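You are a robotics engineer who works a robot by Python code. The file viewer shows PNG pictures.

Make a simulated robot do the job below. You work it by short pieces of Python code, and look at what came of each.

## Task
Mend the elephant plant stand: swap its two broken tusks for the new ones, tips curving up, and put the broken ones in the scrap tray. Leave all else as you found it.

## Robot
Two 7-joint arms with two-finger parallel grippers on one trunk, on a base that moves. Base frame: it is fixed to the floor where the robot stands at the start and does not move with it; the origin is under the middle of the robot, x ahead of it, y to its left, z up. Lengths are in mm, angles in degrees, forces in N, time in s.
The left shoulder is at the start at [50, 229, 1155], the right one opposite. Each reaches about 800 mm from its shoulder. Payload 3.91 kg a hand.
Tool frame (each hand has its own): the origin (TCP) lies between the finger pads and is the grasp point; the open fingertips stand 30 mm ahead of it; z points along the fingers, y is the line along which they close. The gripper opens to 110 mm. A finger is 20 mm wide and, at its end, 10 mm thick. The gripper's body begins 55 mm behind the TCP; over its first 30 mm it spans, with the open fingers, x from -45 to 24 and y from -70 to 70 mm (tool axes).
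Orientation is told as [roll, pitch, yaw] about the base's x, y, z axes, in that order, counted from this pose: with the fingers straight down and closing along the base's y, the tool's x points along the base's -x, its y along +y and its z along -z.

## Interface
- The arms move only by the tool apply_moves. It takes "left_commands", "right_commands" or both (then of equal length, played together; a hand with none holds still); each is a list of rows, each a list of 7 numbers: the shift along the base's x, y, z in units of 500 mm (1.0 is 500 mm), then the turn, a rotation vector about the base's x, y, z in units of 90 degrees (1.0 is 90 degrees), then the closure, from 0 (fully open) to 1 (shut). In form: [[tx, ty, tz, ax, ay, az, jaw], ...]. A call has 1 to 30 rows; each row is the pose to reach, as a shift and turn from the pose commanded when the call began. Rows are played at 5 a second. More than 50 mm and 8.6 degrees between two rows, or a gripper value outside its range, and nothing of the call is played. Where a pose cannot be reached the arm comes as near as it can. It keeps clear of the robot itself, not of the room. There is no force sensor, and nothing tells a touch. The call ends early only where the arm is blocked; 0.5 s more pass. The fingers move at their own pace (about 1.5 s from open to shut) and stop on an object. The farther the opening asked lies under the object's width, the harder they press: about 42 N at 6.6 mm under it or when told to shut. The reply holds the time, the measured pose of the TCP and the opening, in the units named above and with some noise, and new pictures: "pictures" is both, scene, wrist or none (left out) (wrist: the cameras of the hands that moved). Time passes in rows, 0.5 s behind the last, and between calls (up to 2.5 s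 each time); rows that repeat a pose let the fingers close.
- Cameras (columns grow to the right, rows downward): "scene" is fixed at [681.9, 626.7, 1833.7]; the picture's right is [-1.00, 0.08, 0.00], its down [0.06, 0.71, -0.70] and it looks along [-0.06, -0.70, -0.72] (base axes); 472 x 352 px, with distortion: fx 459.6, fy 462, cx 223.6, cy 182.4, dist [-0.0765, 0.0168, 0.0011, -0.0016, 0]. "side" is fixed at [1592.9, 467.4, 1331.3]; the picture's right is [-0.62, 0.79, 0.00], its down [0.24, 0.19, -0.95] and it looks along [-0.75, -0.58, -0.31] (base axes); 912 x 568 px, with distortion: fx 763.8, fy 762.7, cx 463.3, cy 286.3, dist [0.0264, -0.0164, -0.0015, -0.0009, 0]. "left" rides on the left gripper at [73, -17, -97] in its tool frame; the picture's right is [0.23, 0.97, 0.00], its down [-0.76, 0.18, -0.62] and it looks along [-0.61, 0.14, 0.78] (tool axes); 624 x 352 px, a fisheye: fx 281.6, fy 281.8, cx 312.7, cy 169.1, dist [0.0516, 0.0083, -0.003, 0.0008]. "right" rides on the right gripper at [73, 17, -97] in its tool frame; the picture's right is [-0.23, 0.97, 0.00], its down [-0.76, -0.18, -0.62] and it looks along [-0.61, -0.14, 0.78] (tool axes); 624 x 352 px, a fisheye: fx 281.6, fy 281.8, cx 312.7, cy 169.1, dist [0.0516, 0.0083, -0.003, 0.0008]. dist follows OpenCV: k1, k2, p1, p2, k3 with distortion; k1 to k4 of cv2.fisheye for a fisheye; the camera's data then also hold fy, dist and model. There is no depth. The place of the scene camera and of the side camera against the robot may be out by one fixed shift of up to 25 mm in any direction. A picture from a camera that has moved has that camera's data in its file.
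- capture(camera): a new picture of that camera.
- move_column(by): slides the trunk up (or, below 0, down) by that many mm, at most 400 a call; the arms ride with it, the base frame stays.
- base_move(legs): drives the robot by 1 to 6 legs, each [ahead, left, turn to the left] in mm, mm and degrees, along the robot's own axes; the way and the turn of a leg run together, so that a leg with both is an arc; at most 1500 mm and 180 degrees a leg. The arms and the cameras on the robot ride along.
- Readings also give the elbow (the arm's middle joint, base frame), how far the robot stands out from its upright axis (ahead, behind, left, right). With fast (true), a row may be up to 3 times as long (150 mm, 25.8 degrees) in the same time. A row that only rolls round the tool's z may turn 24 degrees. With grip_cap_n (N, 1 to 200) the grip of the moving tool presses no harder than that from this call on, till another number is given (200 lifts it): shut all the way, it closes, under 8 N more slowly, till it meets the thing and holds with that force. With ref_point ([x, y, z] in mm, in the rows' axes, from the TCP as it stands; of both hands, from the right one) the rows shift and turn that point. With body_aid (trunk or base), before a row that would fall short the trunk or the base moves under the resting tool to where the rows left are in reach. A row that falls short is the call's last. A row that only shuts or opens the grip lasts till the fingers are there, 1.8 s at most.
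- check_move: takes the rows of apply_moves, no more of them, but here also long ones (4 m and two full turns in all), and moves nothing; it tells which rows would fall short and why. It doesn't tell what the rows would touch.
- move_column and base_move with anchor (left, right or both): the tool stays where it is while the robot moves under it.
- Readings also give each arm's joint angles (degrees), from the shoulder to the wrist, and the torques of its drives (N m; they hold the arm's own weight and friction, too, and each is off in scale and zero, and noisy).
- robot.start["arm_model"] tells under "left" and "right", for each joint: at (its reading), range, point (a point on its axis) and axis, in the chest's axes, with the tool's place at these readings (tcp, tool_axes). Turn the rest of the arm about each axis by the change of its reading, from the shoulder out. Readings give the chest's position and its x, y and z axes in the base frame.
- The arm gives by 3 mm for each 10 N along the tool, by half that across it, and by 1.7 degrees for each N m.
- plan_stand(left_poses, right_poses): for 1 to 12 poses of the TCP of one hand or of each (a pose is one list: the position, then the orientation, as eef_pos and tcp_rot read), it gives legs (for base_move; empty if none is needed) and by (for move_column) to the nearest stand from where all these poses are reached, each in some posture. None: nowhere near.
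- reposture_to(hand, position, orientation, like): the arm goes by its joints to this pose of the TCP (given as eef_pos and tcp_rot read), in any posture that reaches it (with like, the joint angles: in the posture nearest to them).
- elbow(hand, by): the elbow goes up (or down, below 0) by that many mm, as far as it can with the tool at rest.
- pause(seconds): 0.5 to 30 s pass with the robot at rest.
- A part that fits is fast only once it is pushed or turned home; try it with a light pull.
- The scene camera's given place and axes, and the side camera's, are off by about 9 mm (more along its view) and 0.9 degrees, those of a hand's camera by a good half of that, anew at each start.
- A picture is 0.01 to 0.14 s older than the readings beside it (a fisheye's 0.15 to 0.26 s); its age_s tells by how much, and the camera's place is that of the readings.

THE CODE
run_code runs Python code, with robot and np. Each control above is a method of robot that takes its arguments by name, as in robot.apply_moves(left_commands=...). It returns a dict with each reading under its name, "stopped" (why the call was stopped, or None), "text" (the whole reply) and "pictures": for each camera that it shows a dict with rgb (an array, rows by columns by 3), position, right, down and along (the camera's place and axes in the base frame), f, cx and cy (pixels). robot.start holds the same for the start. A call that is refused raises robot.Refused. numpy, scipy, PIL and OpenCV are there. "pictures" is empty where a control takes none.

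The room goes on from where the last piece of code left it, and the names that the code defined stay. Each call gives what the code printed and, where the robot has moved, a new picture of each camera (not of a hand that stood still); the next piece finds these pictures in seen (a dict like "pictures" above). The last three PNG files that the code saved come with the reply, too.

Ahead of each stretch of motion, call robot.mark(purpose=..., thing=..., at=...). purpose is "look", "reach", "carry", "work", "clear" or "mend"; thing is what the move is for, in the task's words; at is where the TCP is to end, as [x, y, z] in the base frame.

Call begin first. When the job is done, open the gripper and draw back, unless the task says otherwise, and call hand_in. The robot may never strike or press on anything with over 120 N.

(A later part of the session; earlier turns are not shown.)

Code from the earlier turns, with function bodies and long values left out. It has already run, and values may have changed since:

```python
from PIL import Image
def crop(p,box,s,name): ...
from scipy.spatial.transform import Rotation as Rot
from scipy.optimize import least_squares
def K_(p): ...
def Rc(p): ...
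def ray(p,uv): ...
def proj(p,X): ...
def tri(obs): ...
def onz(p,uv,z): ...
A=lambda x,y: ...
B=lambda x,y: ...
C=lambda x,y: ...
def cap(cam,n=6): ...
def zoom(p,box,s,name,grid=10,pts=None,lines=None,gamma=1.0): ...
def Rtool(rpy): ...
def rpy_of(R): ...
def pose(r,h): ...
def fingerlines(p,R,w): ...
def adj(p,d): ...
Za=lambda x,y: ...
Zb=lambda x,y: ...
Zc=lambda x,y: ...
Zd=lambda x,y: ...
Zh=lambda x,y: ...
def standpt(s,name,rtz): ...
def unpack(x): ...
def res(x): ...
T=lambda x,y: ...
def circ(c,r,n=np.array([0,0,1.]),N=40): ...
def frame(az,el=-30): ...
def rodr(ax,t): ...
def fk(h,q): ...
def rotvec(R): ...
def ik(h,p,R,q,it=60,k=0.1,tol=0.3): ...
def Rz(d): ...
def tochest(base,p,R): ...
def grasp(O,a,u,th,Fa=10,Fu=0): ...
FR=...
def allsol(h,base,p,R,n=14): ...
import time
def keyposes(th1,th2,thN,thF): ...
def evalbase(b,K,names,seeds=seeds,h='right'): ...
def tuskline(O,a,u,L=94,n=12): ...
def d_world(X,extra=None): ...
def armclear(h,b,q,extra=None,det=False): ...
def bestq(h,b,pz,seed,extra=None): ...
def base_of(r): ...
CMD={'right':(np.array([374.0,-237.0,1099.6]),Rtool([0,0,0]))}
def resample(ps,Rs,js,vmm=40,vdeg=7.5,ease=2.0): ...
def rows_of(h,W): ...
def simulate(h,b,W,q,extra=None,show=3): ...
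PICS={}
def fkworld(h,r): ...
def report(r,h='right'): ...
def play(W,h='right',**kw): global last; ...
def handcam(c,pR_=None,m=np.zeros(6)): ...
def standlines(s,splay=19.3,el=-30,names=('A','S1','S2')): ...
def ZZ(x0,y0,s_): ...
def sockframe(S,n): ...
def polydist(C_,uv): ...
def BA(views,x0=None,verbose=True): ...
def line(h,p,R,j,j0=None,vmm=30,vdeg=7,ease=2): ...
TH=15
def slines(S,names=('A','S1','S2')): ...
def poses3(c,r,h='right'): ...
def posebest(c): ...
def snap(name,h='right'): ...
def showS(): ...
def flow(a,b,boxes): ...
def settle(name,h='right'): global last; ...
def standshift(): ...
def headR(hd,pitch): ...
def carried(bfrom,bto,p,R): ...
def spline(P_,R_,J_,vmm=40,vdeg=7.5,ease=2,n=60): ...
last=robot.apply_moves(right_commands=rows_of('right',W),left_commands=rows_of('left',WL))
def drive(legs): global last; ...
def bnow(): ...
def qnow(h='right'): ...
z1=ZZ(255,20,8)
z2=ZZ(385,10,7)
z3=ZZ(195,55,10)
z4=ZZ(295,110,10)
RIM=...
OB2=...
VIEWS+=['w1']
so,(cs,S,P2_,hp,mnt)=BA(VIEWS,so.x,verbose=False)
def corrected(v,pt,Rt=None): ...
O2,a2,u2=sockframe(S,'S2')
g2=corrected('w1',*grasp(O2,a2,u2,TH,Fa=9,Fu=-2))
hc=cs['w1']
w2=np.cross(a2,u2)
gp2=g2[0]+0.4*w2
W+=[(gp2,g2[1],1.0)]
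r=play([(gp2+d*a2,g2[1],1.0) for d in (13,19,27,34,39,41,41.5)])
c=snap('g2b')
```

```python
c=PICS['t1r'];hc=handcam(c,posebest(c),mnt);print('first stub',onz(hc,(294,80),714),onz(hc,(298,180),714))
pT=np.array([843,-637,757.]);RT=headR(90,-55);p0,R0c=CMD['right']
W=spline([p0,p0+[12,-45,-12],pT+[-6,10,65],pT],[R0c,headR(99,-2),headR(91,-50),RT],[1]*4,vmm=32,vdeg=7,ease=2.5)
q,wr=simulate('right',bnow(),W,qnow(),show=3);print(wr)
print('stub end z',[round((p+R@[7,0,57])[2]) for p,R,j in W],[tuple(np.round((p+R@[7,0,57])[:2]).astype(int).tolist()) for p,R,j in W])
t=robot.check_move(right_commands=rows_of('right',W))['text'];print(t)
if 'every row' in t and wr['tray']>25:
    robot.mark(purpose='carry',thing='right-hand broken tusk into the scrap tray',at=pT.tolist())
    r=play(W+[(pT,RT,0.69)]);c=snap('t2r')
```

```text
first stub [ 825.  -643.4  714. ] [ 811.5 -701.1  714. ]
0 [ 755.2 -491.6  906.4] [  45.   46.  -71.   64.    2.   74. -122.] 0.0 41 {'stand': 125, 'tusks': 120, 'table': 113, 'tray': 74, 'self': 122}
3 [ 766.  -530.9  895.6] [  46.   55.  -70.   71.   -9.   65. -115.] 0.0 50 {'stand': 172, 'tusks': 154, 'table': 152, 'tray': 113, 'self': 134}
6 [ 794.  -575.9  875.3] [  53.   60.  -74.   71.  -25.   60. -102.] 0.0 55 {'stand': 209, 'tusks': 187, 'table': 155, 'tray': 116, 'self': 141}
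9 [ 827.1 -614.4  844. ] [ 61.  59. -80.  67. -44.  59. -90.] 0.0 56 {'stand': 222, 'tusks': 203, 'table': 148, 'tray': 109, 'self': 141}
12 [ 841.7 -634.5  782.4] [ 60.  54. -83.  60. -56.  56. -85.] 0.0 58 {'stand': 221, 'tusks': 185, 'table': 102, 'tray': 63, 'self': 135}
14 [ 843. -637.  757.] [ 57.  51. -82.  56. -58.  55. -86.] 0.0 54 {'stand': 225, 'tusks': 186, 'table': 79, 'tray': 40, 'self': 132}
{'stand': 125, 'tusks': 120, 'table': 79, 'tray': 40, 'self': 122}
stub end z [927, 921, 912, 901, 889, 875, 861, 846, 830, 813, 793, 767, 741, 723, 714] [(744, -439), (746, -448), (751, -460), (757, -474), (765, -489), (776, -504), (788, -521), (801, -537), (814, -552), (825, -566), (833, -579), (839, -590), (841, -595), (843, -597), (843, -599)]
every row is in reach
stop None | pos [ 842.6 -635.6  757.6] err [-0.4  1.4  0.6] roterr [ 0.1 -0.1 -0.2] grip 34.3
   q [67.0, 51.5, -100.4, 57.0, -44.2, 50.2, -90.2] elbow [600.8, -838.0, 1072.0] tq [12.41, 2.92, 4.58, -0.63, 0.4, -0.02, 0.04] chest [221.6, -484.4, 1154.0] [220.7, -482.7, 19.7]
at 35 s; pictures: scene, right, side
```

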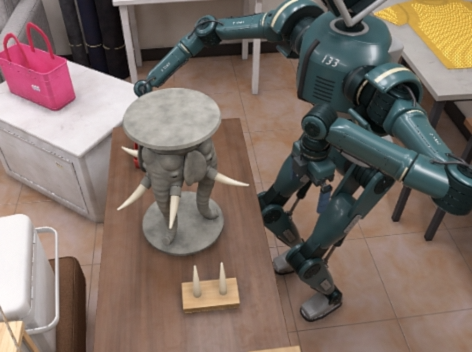

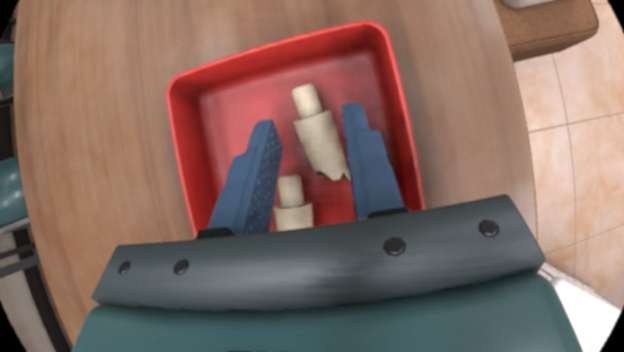

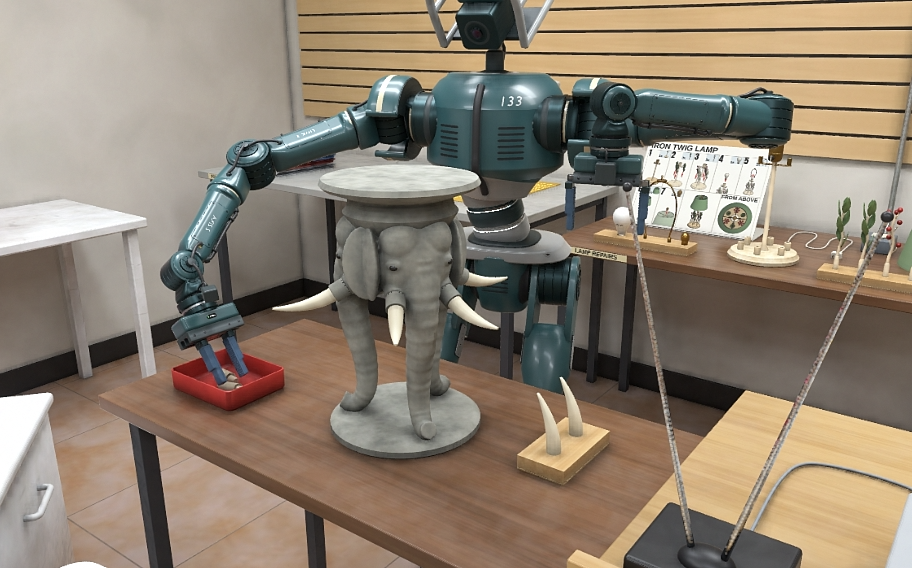

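```python
SD=cs['sd'];SC=cs['sc'];b=bnow()
print('toe',Rz(b[2]).T@(onz(SC,(302,314),20)-[b[0],b[1],0]),'knee',[Rz(b[2]).T@(onz(SC,(299,257),z)-[b[0],b[1],0]) for z in (380,420)])
s=np.array([S['cx'],S['cy'],S['psi'],S['r'],S['t'],S['z']])
SPH=[]
for n in 'ABCD':
    O,a,u=sockframe(S,n);c_,r_=tuskline(O,a,u);SPH+=[np.r_[ci,ri] for ci,ri in zip(c_,r_)]
for n in ('S1','S2'): SPH+=[np.r_[sockframe(S,n)[0],15]]
SPH=np.array(SPH)
def newframe(k):
    d=P2_['nt'+k]-P2_['nb'+k];u=np.r_[d[:2],0];return P2_['nb'+k],np.array([0,0,1.]),u/np.linalg.norm(u)
FR['N']=newframe('N');FR['F']=newframe('F');print(FR['N'],FR['F'])
gN=grasp(*FR['N'],15,Fa=15);gF=grasp(*FR['F'],10,Fa=15);gS1=grasp(*sockframe(S,'S1'),15,Fa=15)
def swivel(h,b,pz,q,j3s,extra=None):
    out=[]
    pc,R=tochest(b,*pz)
    for j3 in j3s:
        f=lambda x:np.r_[fk(h,np.insert(x,2,j3))[0]-pc,200*rotvec(R@fk(h,np.insert(x,2,j3))[1].T)]
        r_=least_squares(f,np.delete(q,2));qq=np.insert(r_.x,2,j3);D=armclear(h,b,qq,extra)
        out.append((np.round(qq),round(r_.cost,1),round(D['stand']),round(D['tusks']),np.round(Rz(b[2])@fk(h,qq)[2][3]+[b[0],b[1],b[3]])))
    return out
for b in [(80,60,5,1154),(100,110,0,1154),(110,110,10,1154)]:
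    print(b)
    for n,g in (('N',gN),('F',gF)):
        for o in swivel('right',b,g,np.array([70,20,-80,60,-100,70,140.]),(-50,-80,-110)): print('  ',n,*o)
    for o in swivel('right',b,(gS1[0]+40*sockframe(S,'S1')[1],gS1[1]),np.array([39,65,-78,78,-111,-54,5.]),(-50,-80)): print('   S1',*o)
```

```text
toe [ 90.5 127.3  20. ] knee [array([119.6,  73. , 380. ]), array([138.5,  96.2, 420. ])]
(array([623. , -41. , 724.6]), array([0., 0., 1.]), array([ 0., -1.,  0.])) (array([693.1, -38.8, 724.8]), array([0., 0., 1.]), array([ 0., -1.,  0.]))
(80, 60, 5, 1154)
   N [  46.   25.  -50.   71. -120.   82.  124.] 0.0 70 33 [ 373. -263.  962.]
   N [ 61.  32. -80.  71. -99.  67. 129.] 0.0 70 38 [ 404. -288. 1026.]
   N [  78.   30. -110.   71.  -78.   52.  129.] 0.0 69 62 [ 431. -281. 1092.]
   F [  57.   12.  -50.   41. -125.   80.  113.] 0.0 49 20 [ 418. -189.  999.]
   F [ 67.  16. -80.  41. -98.  71. 117.] 0.0 49 20 [ 435. -207. 1038.]
   F [  77.   15. -110.   41.  -71.   60.  116.] 0.0 49 20 [ 449. -202. 1079.]
   S1 [   1.   80.  -50.   85. -112.  -65.    8.] 0.0 126 120 [ 190. -464. 1084.]
   S1 [  26.   82.  -80.   85. -107.  -69.    7.] 0.0 126 120 [ 208. -464. 1098.]
(100, 110, 0, 1154)
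   N [  45.   26.  -50.   72. -119.   83.  119.] 0.0 70 42 [ 361. -242.  962.]
   N [ 61.  33. -80.  72. -99.  68. 125.] 0.0 70 44 [ 389. -270. 1026.]
   N [  78.   31. -110.   72.  -78.   53.  124.] 0.0 70 66 [ 417. -265. 1092.]
   F [  56.   13.  -50.   44. -125.   82.  110.] 0.0 49 20 [ 411. -173.  994.]
   F [ 66.  17. -80.  44. -98.  72. 114.] 0.0 49 20 [ 428. -193. 1036.]
   F [  77.   16. -110.   44.  -71.   61.  113.] 0.0 49 20 [ 444. -189. 1081.]
   S1 [   7.   76.  -50.   76. -123.  -64.   20.] 0.0 126 120 [ 174. -416. 1067.]
   S1 [  30.   79.  -80.   76. -115.  -69.   17.] 0.0 126 120 [ 194. -419. 1086.]
(110, 110, 10, 1154)
   N [  38.   44.  -50.   87. -112.   78.  128.] 0.0 70 27 [ 387. -281.  978.]
   N [ 58.  50. -80.  87. -98.  63. 132.] 0.0 69 41 [ 418. -297. 1042.]
   N [  78.   49. -110.   87.  -85.   50.  132.] 0.0 65 64 [ 446. -288. 1101.]
   F [  48.   32.  -50.   66. -118.   82.  121.] 0.0 49 20 [ 431. -222.  982.]
   F [ 63.  38. -80.  66. -98.  69. 125.] 0.0 49 20 [ 455. -240. 1040.]
   F [  79.   37. -110.   66.  -78.   56.  125.] 0.0 49 20 [ 477. -232. 1097.]
   S1 [ -16.   88.  -50.   80. -103.  -83.   12.] 0.0 126 120 [ 258. -411. 1125.]
   S1 [  13.   88.  -80.   80. -102.  -84.   12.] 0.0 126 120 [ 262. -410. 1127.]
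at 35 s; pictures: none, as the robot has not moved
```

```python
B1=(90,80,3,1154)
def leg_to(b,t):
    th=t[2]-b[2];d=Rz(b[2]+th/2)[:2,:2].T@np.array([t[0]-b[0],t[1]-b[1]])/np.sinc(th/360);return [float(d[0]),float(d[1]),float(th)]
def legpath(b,lg,n=9):
    return [(*(np.array(b[:2])+Rz(b[2]+lg[2]*t/2)[:2,:2]@np.array(lg[:2])*t*np.sinc(lg[2]*t/360)),b[2]+lg[2]*t,b[3]) for t in np.linspace(0,1,n)]
b=bnow();p0,R0c=CMD['right']
pTr,RTr=carried((0,0,0,1154),b,np.array([335,-440,930.]),Rtool([0,0,-175]));print(pTr)
W1=spline([p0,p0+[-3,-8,60],(p0+pTr)/2+[0,-15,30],pTr],[R0c,headR(86,-60),headR(55,-76),RTr],[.69,.67,.64,.64],vmm=38,vdeg=7.5)
q,wr=simulate('right',b,W1,qnow(),show=3);print(len(W1),wr)
print(robot.check_move(right_commands=rows_of('right',W1))['text'])
lg=leg_to(b,B1);print(lg)
for bb in legpath(b,lg): print(np.array(bb),{k:round(x) for k,x in armclear('right',bb,q).items()})
pa,Ra=carried(b,B1,pTr,RTr);print(pa)
hov=(gN[0]+[0,0,62],gN[1])
def toblock(pa,Ra,hov): return spline([pa,np.array([450,-180,960.]),hov[0]+[-55,0,95],hov[0]+[-3,0,50],hov[0]],[Ra,Rtool([0,-4,-215]),Rtool([0,-12,-258]),hov[1],hov[1]],[.64]*5,vmm=38,vdeg=7.5,ease=2.5)
W2=toblock(pa,Ra,hov)
q2,wr=simulate('right',B1,W2,q,show=2);print(len(W2),wr)
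```

```text
[ 684.2 -787.5  930. ]
0 [ 842.9 -637.7  769.3] [ 68.  53. -99.  59. -48.  51. -86.] 0.0 48 {'stand': 223, 'tusks': 184, 'table': 92, 'tray': 53, 'self': 135}
3 [ 827.4 -662.1  838.5] [  79.   65. -101.   80.  -69.   51.  -52.] 0.0 46 {'stand': 223, 'tusks': 198, 'table': 171, 'tray': 132, 'self': 147}
6 [ 770.7 -720.7  868.9] [ 81.  79. -98. 101. -90.  59. -18.] 0.0 43 {'stand': 258, 'tusks': 248, 'table': 211, 'tray': 173, 'self': 156}
9 [ 719.4 -763.4  905.2] [ 80.  88. -91. 111. -94.  74.   5.] 0.0 33 {'stand': 282, 'tusks': 274, 'table': 255, 'tray': 223, 'self': 160}
12 [ 684.2 -787.5  930. ] [ 78.  93. -85. 116. -93.  83.  18.] 0.0 28 {'stand': 296, 'tusks': 295, 'table': 284, 'tray': 253, 'self': 160}
13 {'stand': 217, 'tusks': 182, 'table': 92, 'tray': 53, 'self': 135}
every row is in reach
[-19.117650276839562, 581.2282231362851, -16.48230686215089]
[ 221.6 -484.4   19.5 1154. ] {'stand': 296, 'tusks': 295, 'table': 284, 'tray': 253, 'self': 160}
[ 196.3 -416.2   17.4 1154. ] {'stand': 252, 'tusks': 255, 'table': 284, 'tray': 257, 'self': 160}
[ 173.5 -347.2   15.4 1154. ] {'stand': 212, 'tusks': 223, 'table': 284, 'tray': 266, 'self': 160}
[ 153.2 -277.4   13.3 1154. ] {'stand': 176, 'tusks': 196, 'table': 284, 'tray': 281, 'self': 160}
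[ 135.5 -206.9   11.2 1154. ] {'stand': 144, 'tusks': 156, 'table': 284, 'tray': 298, 'self': 160}
[ 120.2 -135.9    9.2 1154. ] {'stand': 108, 'tusks': 128, 'table': 284, 'tray': 316, 'self': 160}
[ 107.6  -64.3    7.1 1154. ] {'stand': 80, 'tusks': 114, 'table': 284, 'tray': 340, 'self': 160}
[  97.5    7.7    5.1 1154. ] {'stand': 66, 'tusks': 95, 'table': 284, 'tray': 371, 'self': 160}
[  90.   80.    3. 1154.] {'stand': 67, 'tusks': 101, 'table': 284, 'tray': 409, 'self': 160}
[ 447.6 -341.9  930. ]
0 [ 447.6 -333.5  932.9] [ 77.  92. -83. 117. -92.  84.  22.] 0.0 27 {'stand': 66, 'tusks': 101, 'table': 287, 'tray': 415, 'self': 160}
2 [ 447.8 -292.4  944.9] [ 76.  88. -80. 121. -91.  88.  40.] 0.0 23 {'stand': 64, 'tusks': 97, 'table': 299, 'tray': 441, 'self': 160}
4 [ 448.5 -237.9  955.8] [ 77.  81. -78. 125. -90.  91.  65.] 0.0 19 {'stand': 70, 'tusks': 104, 'table': 309, 'tray': 470, 'self': 157}
6 [ 449.8 -187.2  959.9] [ 80.  73. -79. 126. -88.  92.  89.] 0.0 18 {'stand': 84, 'tusks': 116, 'table': 313, 'tray': 496, 'self': 153}
8 [ 465.2 -133.9  956.9] [ 82.  64. -82. 123. -87.  90. 109.] 0.0 21 {'stand': 98, 'tusks': 111, 'table': 309, 'tray': 515, 'self': 146}
10 [507.6 -79.9 946.3] [ 83.  52. -85. 113. -87.  85. 125.] 0.0 30 {'stand': 99, 'tusks': 108, 'table': 297, 'tray': 525, 'self': 136}
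12 [558.8 -49.7 929.5] [ 83.  44. -87. 100. -87.  80. 134.] 0.0 35 {'stand': 91, 'tusks': 106, 'table': 279, 'tray': 520, 'self': 127}
14 [615.  -48.7 891.6] [ 79.  39. -88.  86. -88.  74. 134.] 0.0 38 {'stand': 62, 'tusks': 68, 'table': 240, 'tray': 484, 'self': 121}
16 [623.  -48.7 841. ] [ 74.  37. -89.  80. -90.  69. 133.] 0.0 39 {'stand': 67, 'tusks': 54, 'table': 189, 'tray': 461, 'self': 117}
17 [623.2 -48.7 830.6] [ 73.  36. -89.  79. -90.  68. 132.] 0.0 40 {'stand': 70, 'tusks': 53, 'table': 178, 'tray': 457, 'self': 116}
18 {'stand': 62, 'tusks': 53, 'table': 178, 'tray': 415, 'self': 116}
at 35 s; pictures: scene, side
```

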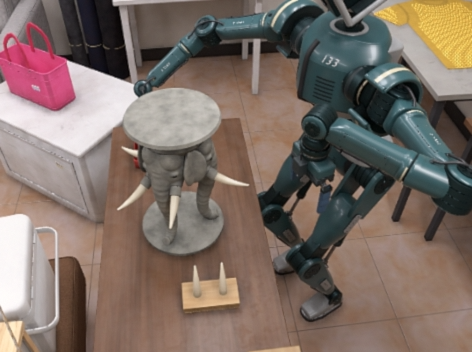

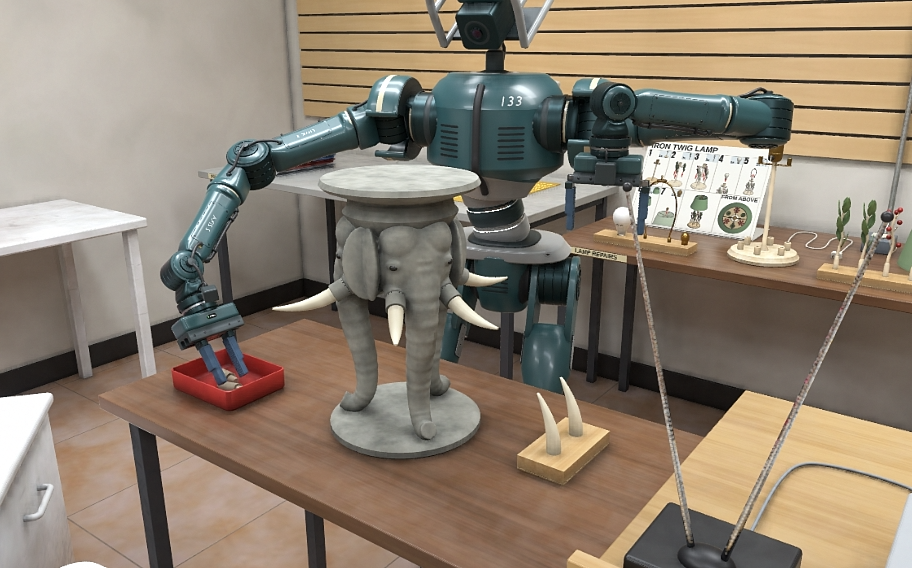

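```python
pTr,RTr=carried((0,0,0,1154),b,np.array([335,-440,930.]),Rtool([0,0,-190]))
W1=spline([p0,p0+[-3,-8,60],(p0+pTr)/2+[0,-15,30],pTr],[R0c,headR(86,-60),headR(50,-76),RTr],[.69,.67,.64,.64],vmm=38,vdeg=7.8)
robot.mark(purpose='clear',thing='broken tusks in the scrap tray',at=pTr.tolist())
r=play(W1)
cl=[min(armclear('right',bb,qnow())[k] for k in ('stand','tusks')) for bb in legpath(bnow(),lg)];print(np.round(cl))
if not r['stopped'] and min(cl)>45:
    robot.mark(purpose='reach',thing='first new tusk',at=gN[0].tolist())
    drive([leg_to(bnow(),B1)]);report(last)
    W2=toblock(*CMD['right'],hov);q2,wr=simulate('right',bnow(),W2,qnow(),show=4);print(wr)
    print(robot.check_move(right_commands=rows_of('right',W2))['text'])
```

```text
stop None | pos [ 682.4 -786.1  931.7] err [-1.8  1.4  1.7] roterr [-0.3 -0.1 -0.2] grip 38.9
   q [103.3, 93.5, -109.3, 116.9, -93.7, 85.1, 33.9] elbow [452.8, -974.1, 1146.8] tq [5.31, -2.27, 6.03, 0.04, 0.0, 0.06, 0.02] chest [221.5, -484.4, 1154.1] [220.7, -482.7, 19.7]
[290. 248. 207. 169. 139. 119.  99.  82.  79.]
time_s: 43.7
left_eef_pos: [373.0, 379.5, 1029.4]
left_tcp_rot: [0.0, 0.0, 3.2]
left_grip_width: 109.8
left_joint angles: [106.8, 77.6, -92.3, 136.6, -77.3, 96.9, -120.2]
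left_joint torques: [6.06, -1.95, 3.98, -2.82, -0.08, -0.02, -0.08]
left_elbow: [192.0, 618.1, 1177.5]
right_eef_pos: [446.4, -337.1, 931.8]
right_tcp_rot: [0.4, 0.2, 173.1]
right_grip_width: 38.9
right_joint angles: [103.3, 93.4, -109.3, 116.8, -93.7, 85.1, 33.8]
right_joint torques: [4.77, -2.58, 6.02, -0.17, -0.01, 0.03, -0.03]
right_elbow: [172.6, -452.6, 1146.7]
trunk travel left (down, up): [-375.0, 128.0]
robot x, y, heading: [86.5, 85.7, 3.2]
stands out: [430.0, 295.0, 588.0, 599.0]
chest position: [88.7, 83.7, 1154.9]
chest axes: [[0.9985, 0.0545, 0.0002], [-0.0545, 0.9985, 0.0004], [-0.0002, -0.0004, 1.0]]
stop None | pos [ 446.4 -337.1  931.8] err [-1.3  1.8  1.7] roterr [-0.4 -0.2  0.1] grip 38.9
   q [103.3, 93.4, -109.3, 116.8, -93.7, 85.1, 33.8] elbow [172.6, -452.6, 1146.7] tq [4.77, -2.58, 6.02, -0.17, -0.01, 0.03, -0.03] chest [88.7, 83.7, 1154.9] [86.5, 85.7, 3.2]
0 [ 447.7 -328.5  933. ] [  99.   92. -105.  117.  -93.   85.   37.] 0.0 27 {'stand': 75, 'tusks': 91, 'table': 287, 'tray': 414, 'self': 160}
4 [ 449.3 -202.1  958.9] [ 93.  76. -95. 126. -87.  88.  82.] 0.0 18 {'stand': 80, 'tusks': 111, 'table': 312, 'tray': 488, 'self': 155}
8 [502.3 -83.  947.9] [ 90.  54. -93. 114. -85.  81. 123.] 0.0 30 {'stand': 101, 'tusks': 109, 'table': 298, 'tray': 526, 'self': 138}
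12 [613.7 -48.7 893.5] [ 83.  39. -93.  86. -85.  72. 134.] 0.0 38 {'stand': 62, 'tusks': 70, 'table': 242, 'tray': 486, 'self': 122}
15 [623.2 -48.7 830.6] [ 75.  37. -93.  79. -88.  66. 132.] 0.0 40 {'stand': 70, 'tusks': 53, 'table': 178, 'tray': 457, 'self': 117}
{'stand': 62, 'tusks': 53, 'table': 178, 'tray': 414, 'self': 117}
every row is in reach
at 44 s; pictures: scene, right, left, side
```

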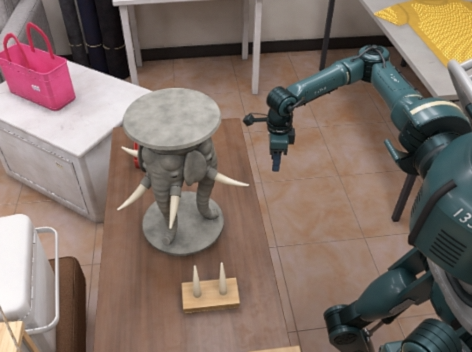

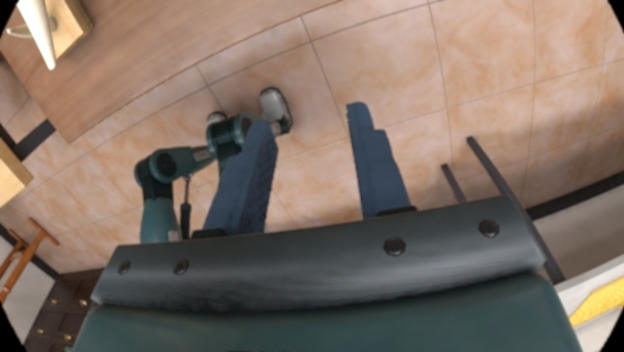

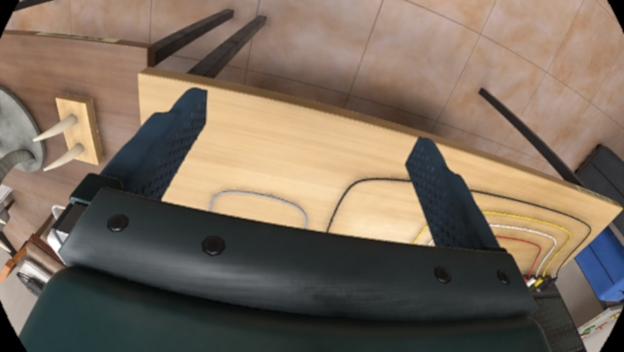

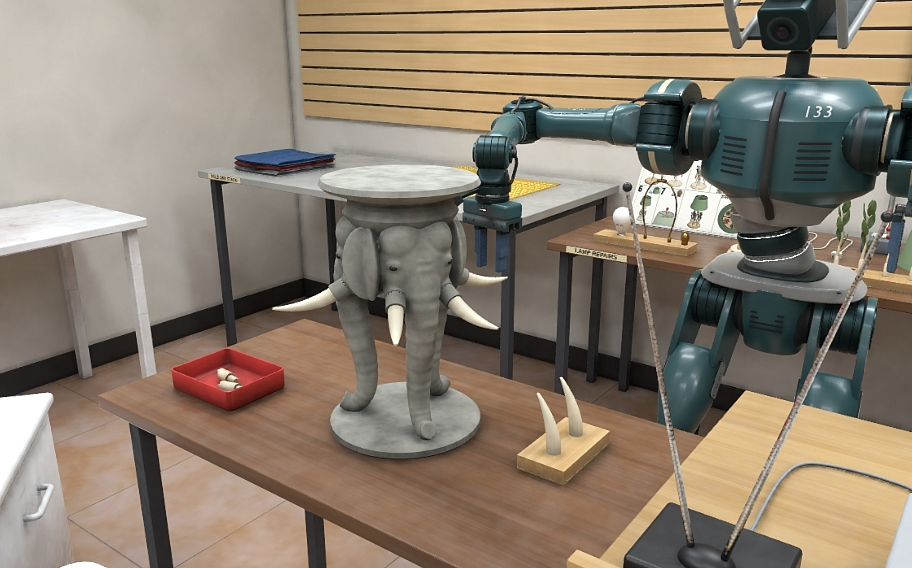

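```python
W2+=[(hov[0]+[0,0,-1.5],hov[1],.64)]
r=play(W2);c=snap('n1');hc=handcam(c,posebest(c),mnt)
def tlines(k):
    O,a,u=newframe(k);return [circ(O,11.7,a),circ(P2_['nt'+k],2.3,a+.7*u)]
blk=np.array([P2_[k] for k in ('b1','b2','b3','b4','b1')]);blkl=np.concatenate([np.linspace(blk[i],blk[i+1],10) for i in range(4)])
zoom(c,(100,0,500,240),3.5,'a.png',20,lines=[proj(hc,l) for l in tlines('N')+tlines('F')+[blkl]])
zoom(c,(100,0,500,240),3.5,'b.png',20)
```

```text
stop None | pos [622.8 -46.5 829.1] err [-0.4  2.2 -0. ] roterr [-0.1  0.4  0.2] grip 38.9
   q [83.5, 35.1, -105.8, 78.9, -79.5, 59.8, 131.1] elbow [421.2, -289.2, 1119.1] tq [14.43, 0.05, 5.88, -0.29, 0.05, -0.13, 0.03] chest [89.5, 83.9, 1154.0] [86.5, 85.9, 3.2]
at 47 s; pictures: scene, right, side, a.png, b.png
```

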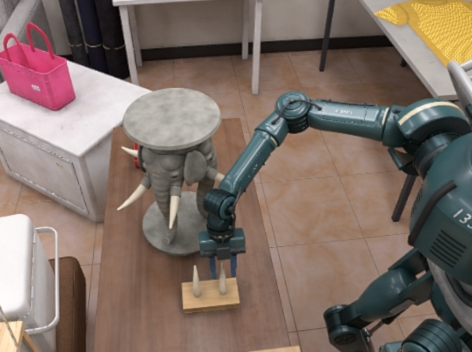

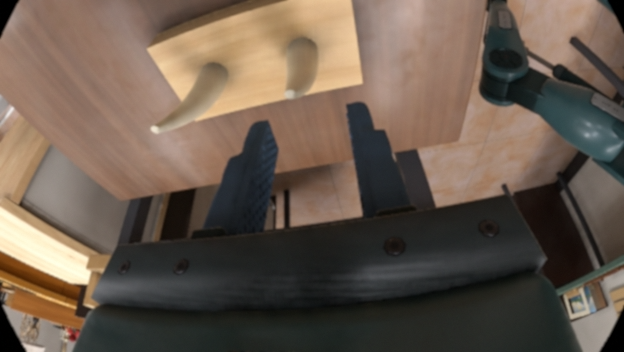

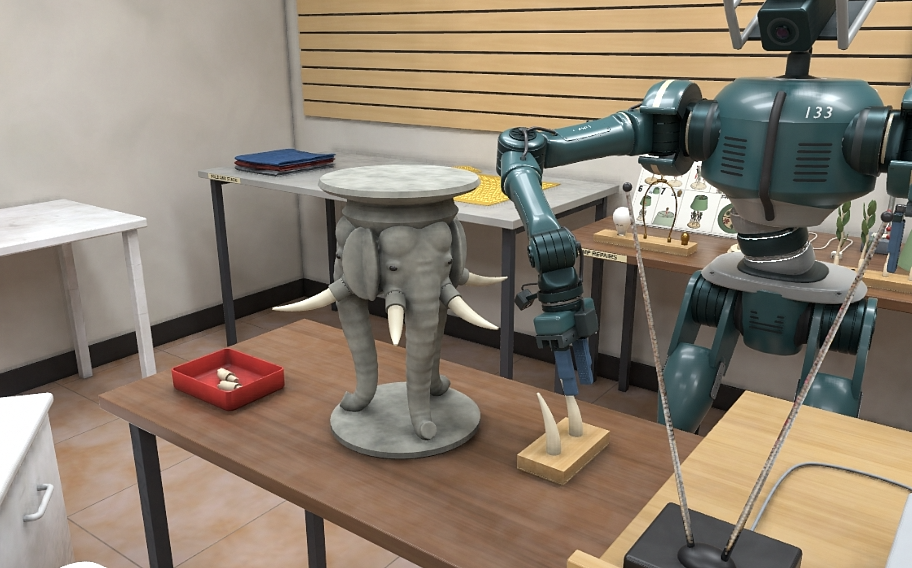

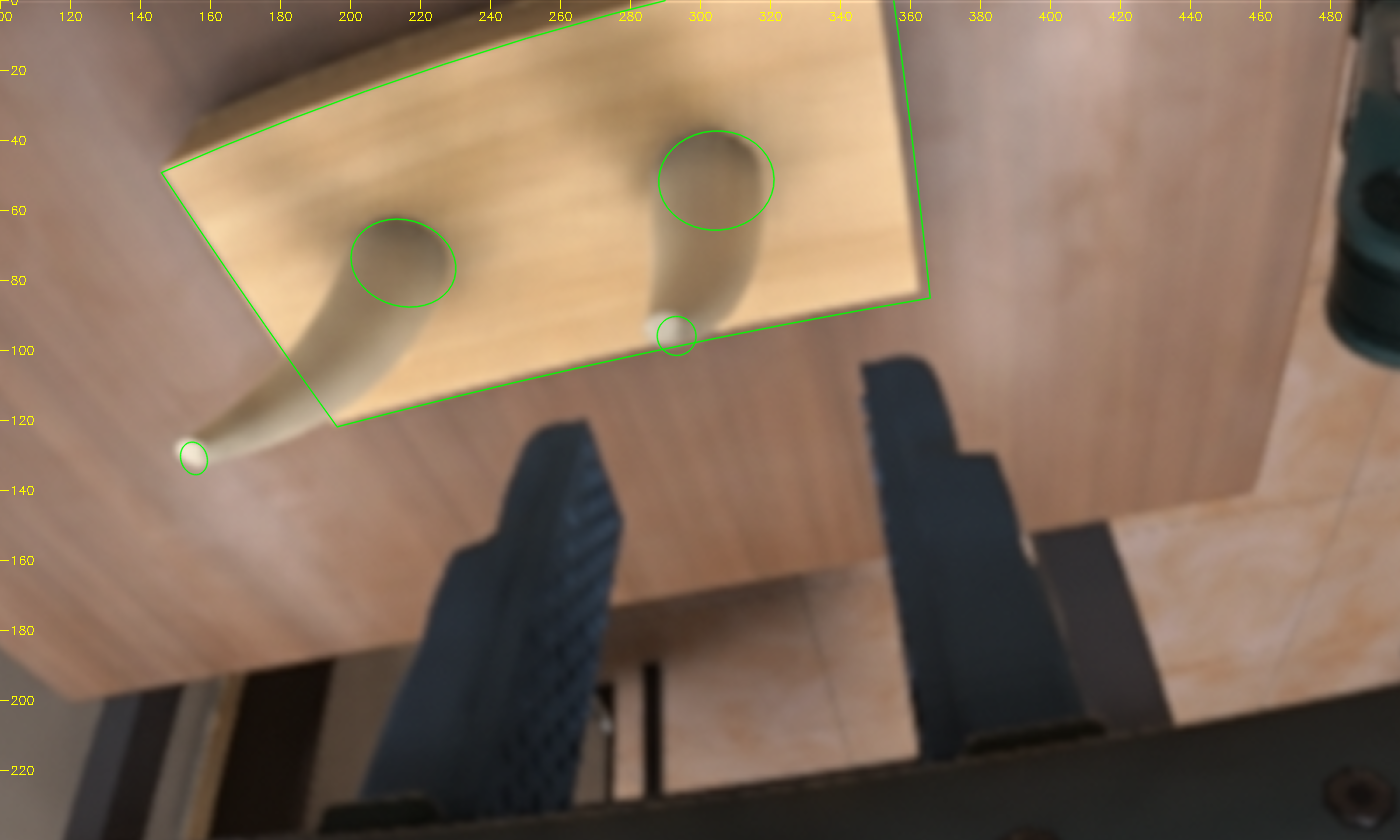

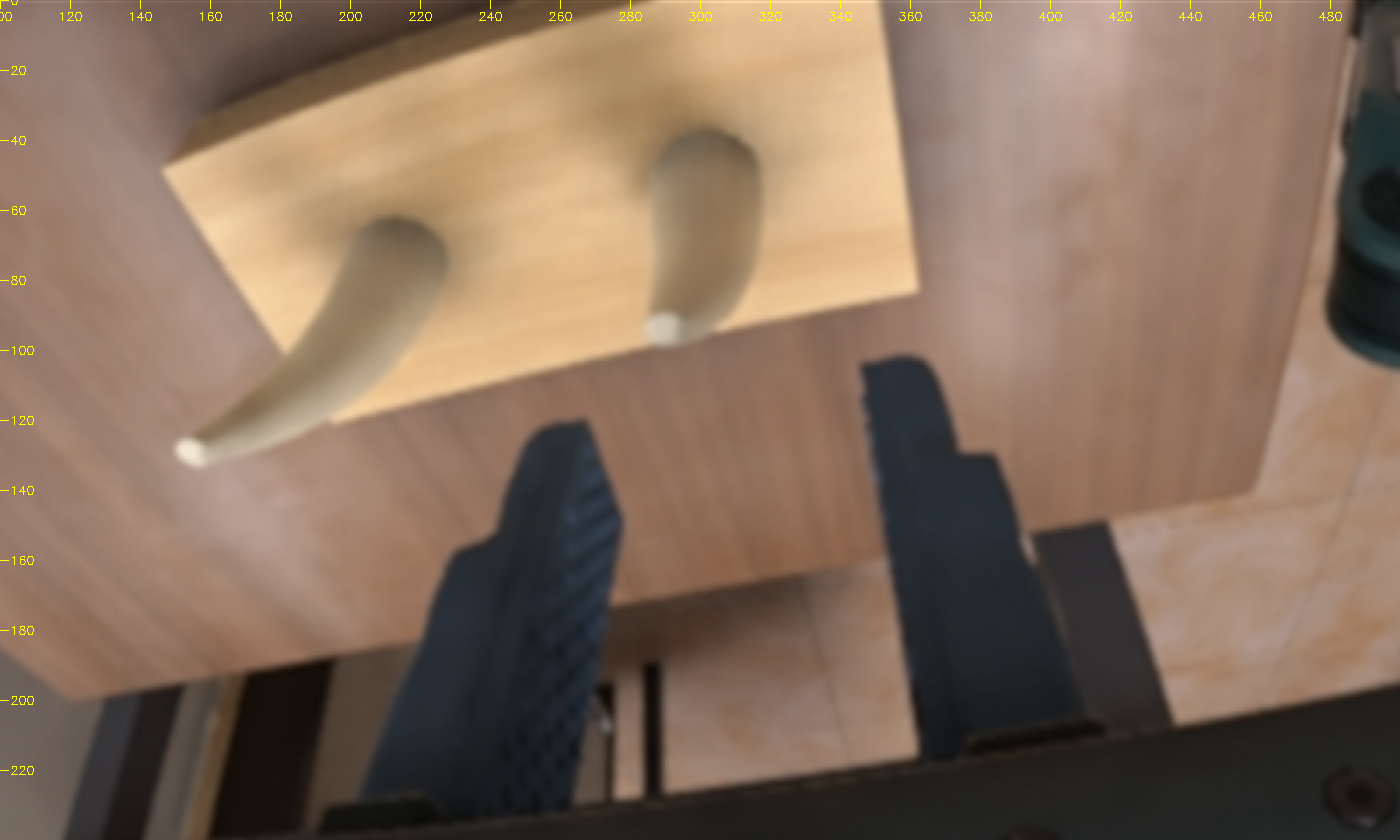

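```python
zn=ZZ(100,0,3.5)
OB2+=[('ntN','n1',zn(664,328)),('ntF','n1',zn(190,451)),('nbN','n1',zn(708,176)),('nbF','n1',zn(398,259)),('b1','n1',zn(161,168)),('b3','n1',zn(919,291)),('b4','n1',zn(334,423))]
zg=ZZ(260,25,9);z2=ZZ(385,10,6);z3=ZZ(385,20,6)
RIM+=[('S2',0,'g2b',[zg(440,263),zg(330,290),zg(262,360),zg(233,440),zg(270,540),zg(350,585),zg(550,288),zg(620,355),zg(648,430),zg(620,520),zg(540,585)]),('S2',1,'g2b',[zg(425,96),zg(320,128),zg(262,180),zg(530,125)]),
('D',0,'g2b',[z2(295,142),z2(255,160),z2(215,210),z2(190,270),z2(190,320),z2(218,345)]),('D',0,'g2',[z3(425,270),z3(380,295),z3(335,355),z3(302,430),z3(295,475),z3(315,498)])]
OB2+=[('sockS2','g2b',zg(441,436)),('tipD','g2b',z2(1055,393)),('tipD','g2',z3(1303,653))]
zq=lambda x,y,k:(260+(x-500*k)/5,50+y/5)
RIM+=[('S2',0,'g2',[zq(750,235,1),zq(670,258,1),zq(622,305,1),zq(830,256,1)]),('S2',1,'g2',[zq(740,94,1),zq(665,120,1),zq(815,120,1)]),
('S2',0,'g2a',[zq(1250,180,2),zq(1170,203,2),zq(1125,252,2),zq(1330,204,2),zq(1370,248,2)]),('S2',1,'g2a',[zq(1240,55,2),zq(1165,80,2),zq(1315,78,2)])]
VIEWS+=['g2','g2a','g2b','n1']
t0=time.time();so,(cs,S,P2_,hp,mnt)=BA(VIEWS,so.x,verbose=False);showS();print(time.time()-t0)
for k in 'NF': print(k,P2_['nt'+k]-P2_['nb'+k])
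print([P2_[k] for k in ('b1','b2','b3','b4')])
for n,c_,uv in OB2:
    if c_=='n1': print(n,proj(cs[c_],P2_[n])[0]-uv)
O,a,u=newframe('N');print('N base in tool',hp['n1'][1].T@(O-hp['n1'][0]))
```

```text
70.67478631898857 {'cx': 727.3, 'cy': -308.4, 'psi': 181.6, 'r': 100.2, 't': 46.3, 'z': 940.8, 'splay': 19.2, 'el': -29.9, 'rc': 14.4, 'Lc': 25.4, 'ta': 88.2, 'tu': 31.8} mount [-0.3  3.   0.5  1.  -0.3 -0.4]
sockS1 [ 628.4 -357.4  940.8]
sockS2 [ 740.3 -418.   940.8]
nbN [624.  -41.  723.6]
nbF [694.  -38.9 723.8]
ntN [624.7 -71.7 812. ]
ntF [694.2 -69.7 811.9]
[[ 0.   0.2 -0.1 -0.   0.1  0. ]
 [-0.7  0.1 -0.1 -0.1 -0.1  0.1]
 [ 0.1 -0.1 -0.  -0.  -0.   0. ]
 [ 0.  -0.2  0.1 -0.  -0.   0. ]
 [ 0.1  0.   0.5 -0.  -0.   0. ]
 [ 0.7 -1.9 -1.1 -0.5 -0.  -0.4]
 [-0.3 -0.  -0.  -0.   0.1  0. ]
 [ 0.  -0.1 -0.1  0.   0.  -0. ]
 [-0.1  1.6  0.1 -0.   0.1  0. ]
 [-0.1  0.1  0.9  0.  -0.  -0. ]]
52.281938791275024
N [  0.7 -30.6  88.4]
F [  0.1 -30.8  88.1]
[array([734.5, -77.5, 723.7]), array([584.5, -82.1, 723.5]), array([583.1,  -2. , 723.5]), array([732.2,   2.2, 723.6])]
ntN [0.1 0. ]
ntF [-0.1  0. ]
nbN [0.1 0.1]
nbF [0.1 0.1]
b1 [-0.3  0. ]
b3 [0.3 0.2]
b4 [-0.1 -0.1]
N base in tool [ 21.6  -2.3 104.8]
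at 47 s; pictures: none, as the robot has not moved
```

```python
def cmd_for(v,pt,Rt,keep=0.7):
    """command that brings the hand from fitted pose of view v to (pt,Rt); part of the present command offset is kept"""
    pf,Rf=hp[v];pc,Rc_=PICS[v]['cmd']
    return pt+keep*(pc-pf),Rot.from_rotvec(keep*rotvec(Rc_@Rf.T)).as_matrix()@Rt
gN=grasp(*newframe('N'),15,Fa=15.5,Fu=0);pN,RN=cmd_for('n1',*gN);print(gN[0],pN,CMD['right'][0],np.degrees(rotvec(RN@CMD['right'][1].T)))
print('tip in tool',gN[1].T@(P2_['ntN']-gN[0]),gN[1].T@(P2_['ntF']-gN[0]))
W=line('right',pN,RN,.64,vmm=18,ease=2)
print(simulate('right',bnow(),W,qnow(),show=0)[1])
r=play(W+[(pN,RN,1.0)]);c=snap('n2');hc=handcam(c,posebest(c),mnt)
blk=np.array([P2_[k] for k in ('b1','b2','b3','b4','b1')]);blkl=np.concatenate([np.linspace(blk[i],blk[i+1],10) for i in range(4)])
zoom(c,(60,0,460,300),3.5,'a.png',20,lines=[proj(hc,l) for l in tlines('N')+tlines('F')+[blkl]])
zoom(c,(60,0,460,300),3.5,'b.png',20,gamma=.8)
zoom(cap('side',4),(520,330,630,470),7,'c.png',10)
```

```text
[624.1 -48.8 768.1] [624.5 -50.  767.2] [623.2 -48.7 829.1] [ 0.1 -0.3 -0.4]
tip in tool [ 10.7  -0.  -48.4] [ 10.4 -69.5 -48.2]
{'stand': 69, 'tusks': 51, 'table': 114, 'tray': 436, 'self': 112}
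stop None | pos [623.9 -46.9 768.2] err [-0.6  3.1  1. ] roterr [-0.3  0.3  0.1] grip 19.8
   q [76.6, 32.0, -106.7, 72.3, -81.3, 54.2, 128.2] elbow [422.9, -275.3, 1082.9] tq [14.32, 0.74, 5.35, 0.22, 0.13, -0.05, 0.05] chest [89.6, 83.9, 1154.0] [86.5, 85.9, 3.2]
at 50 s; pictures: scene, right, side, a.png, b.png, c.png
```

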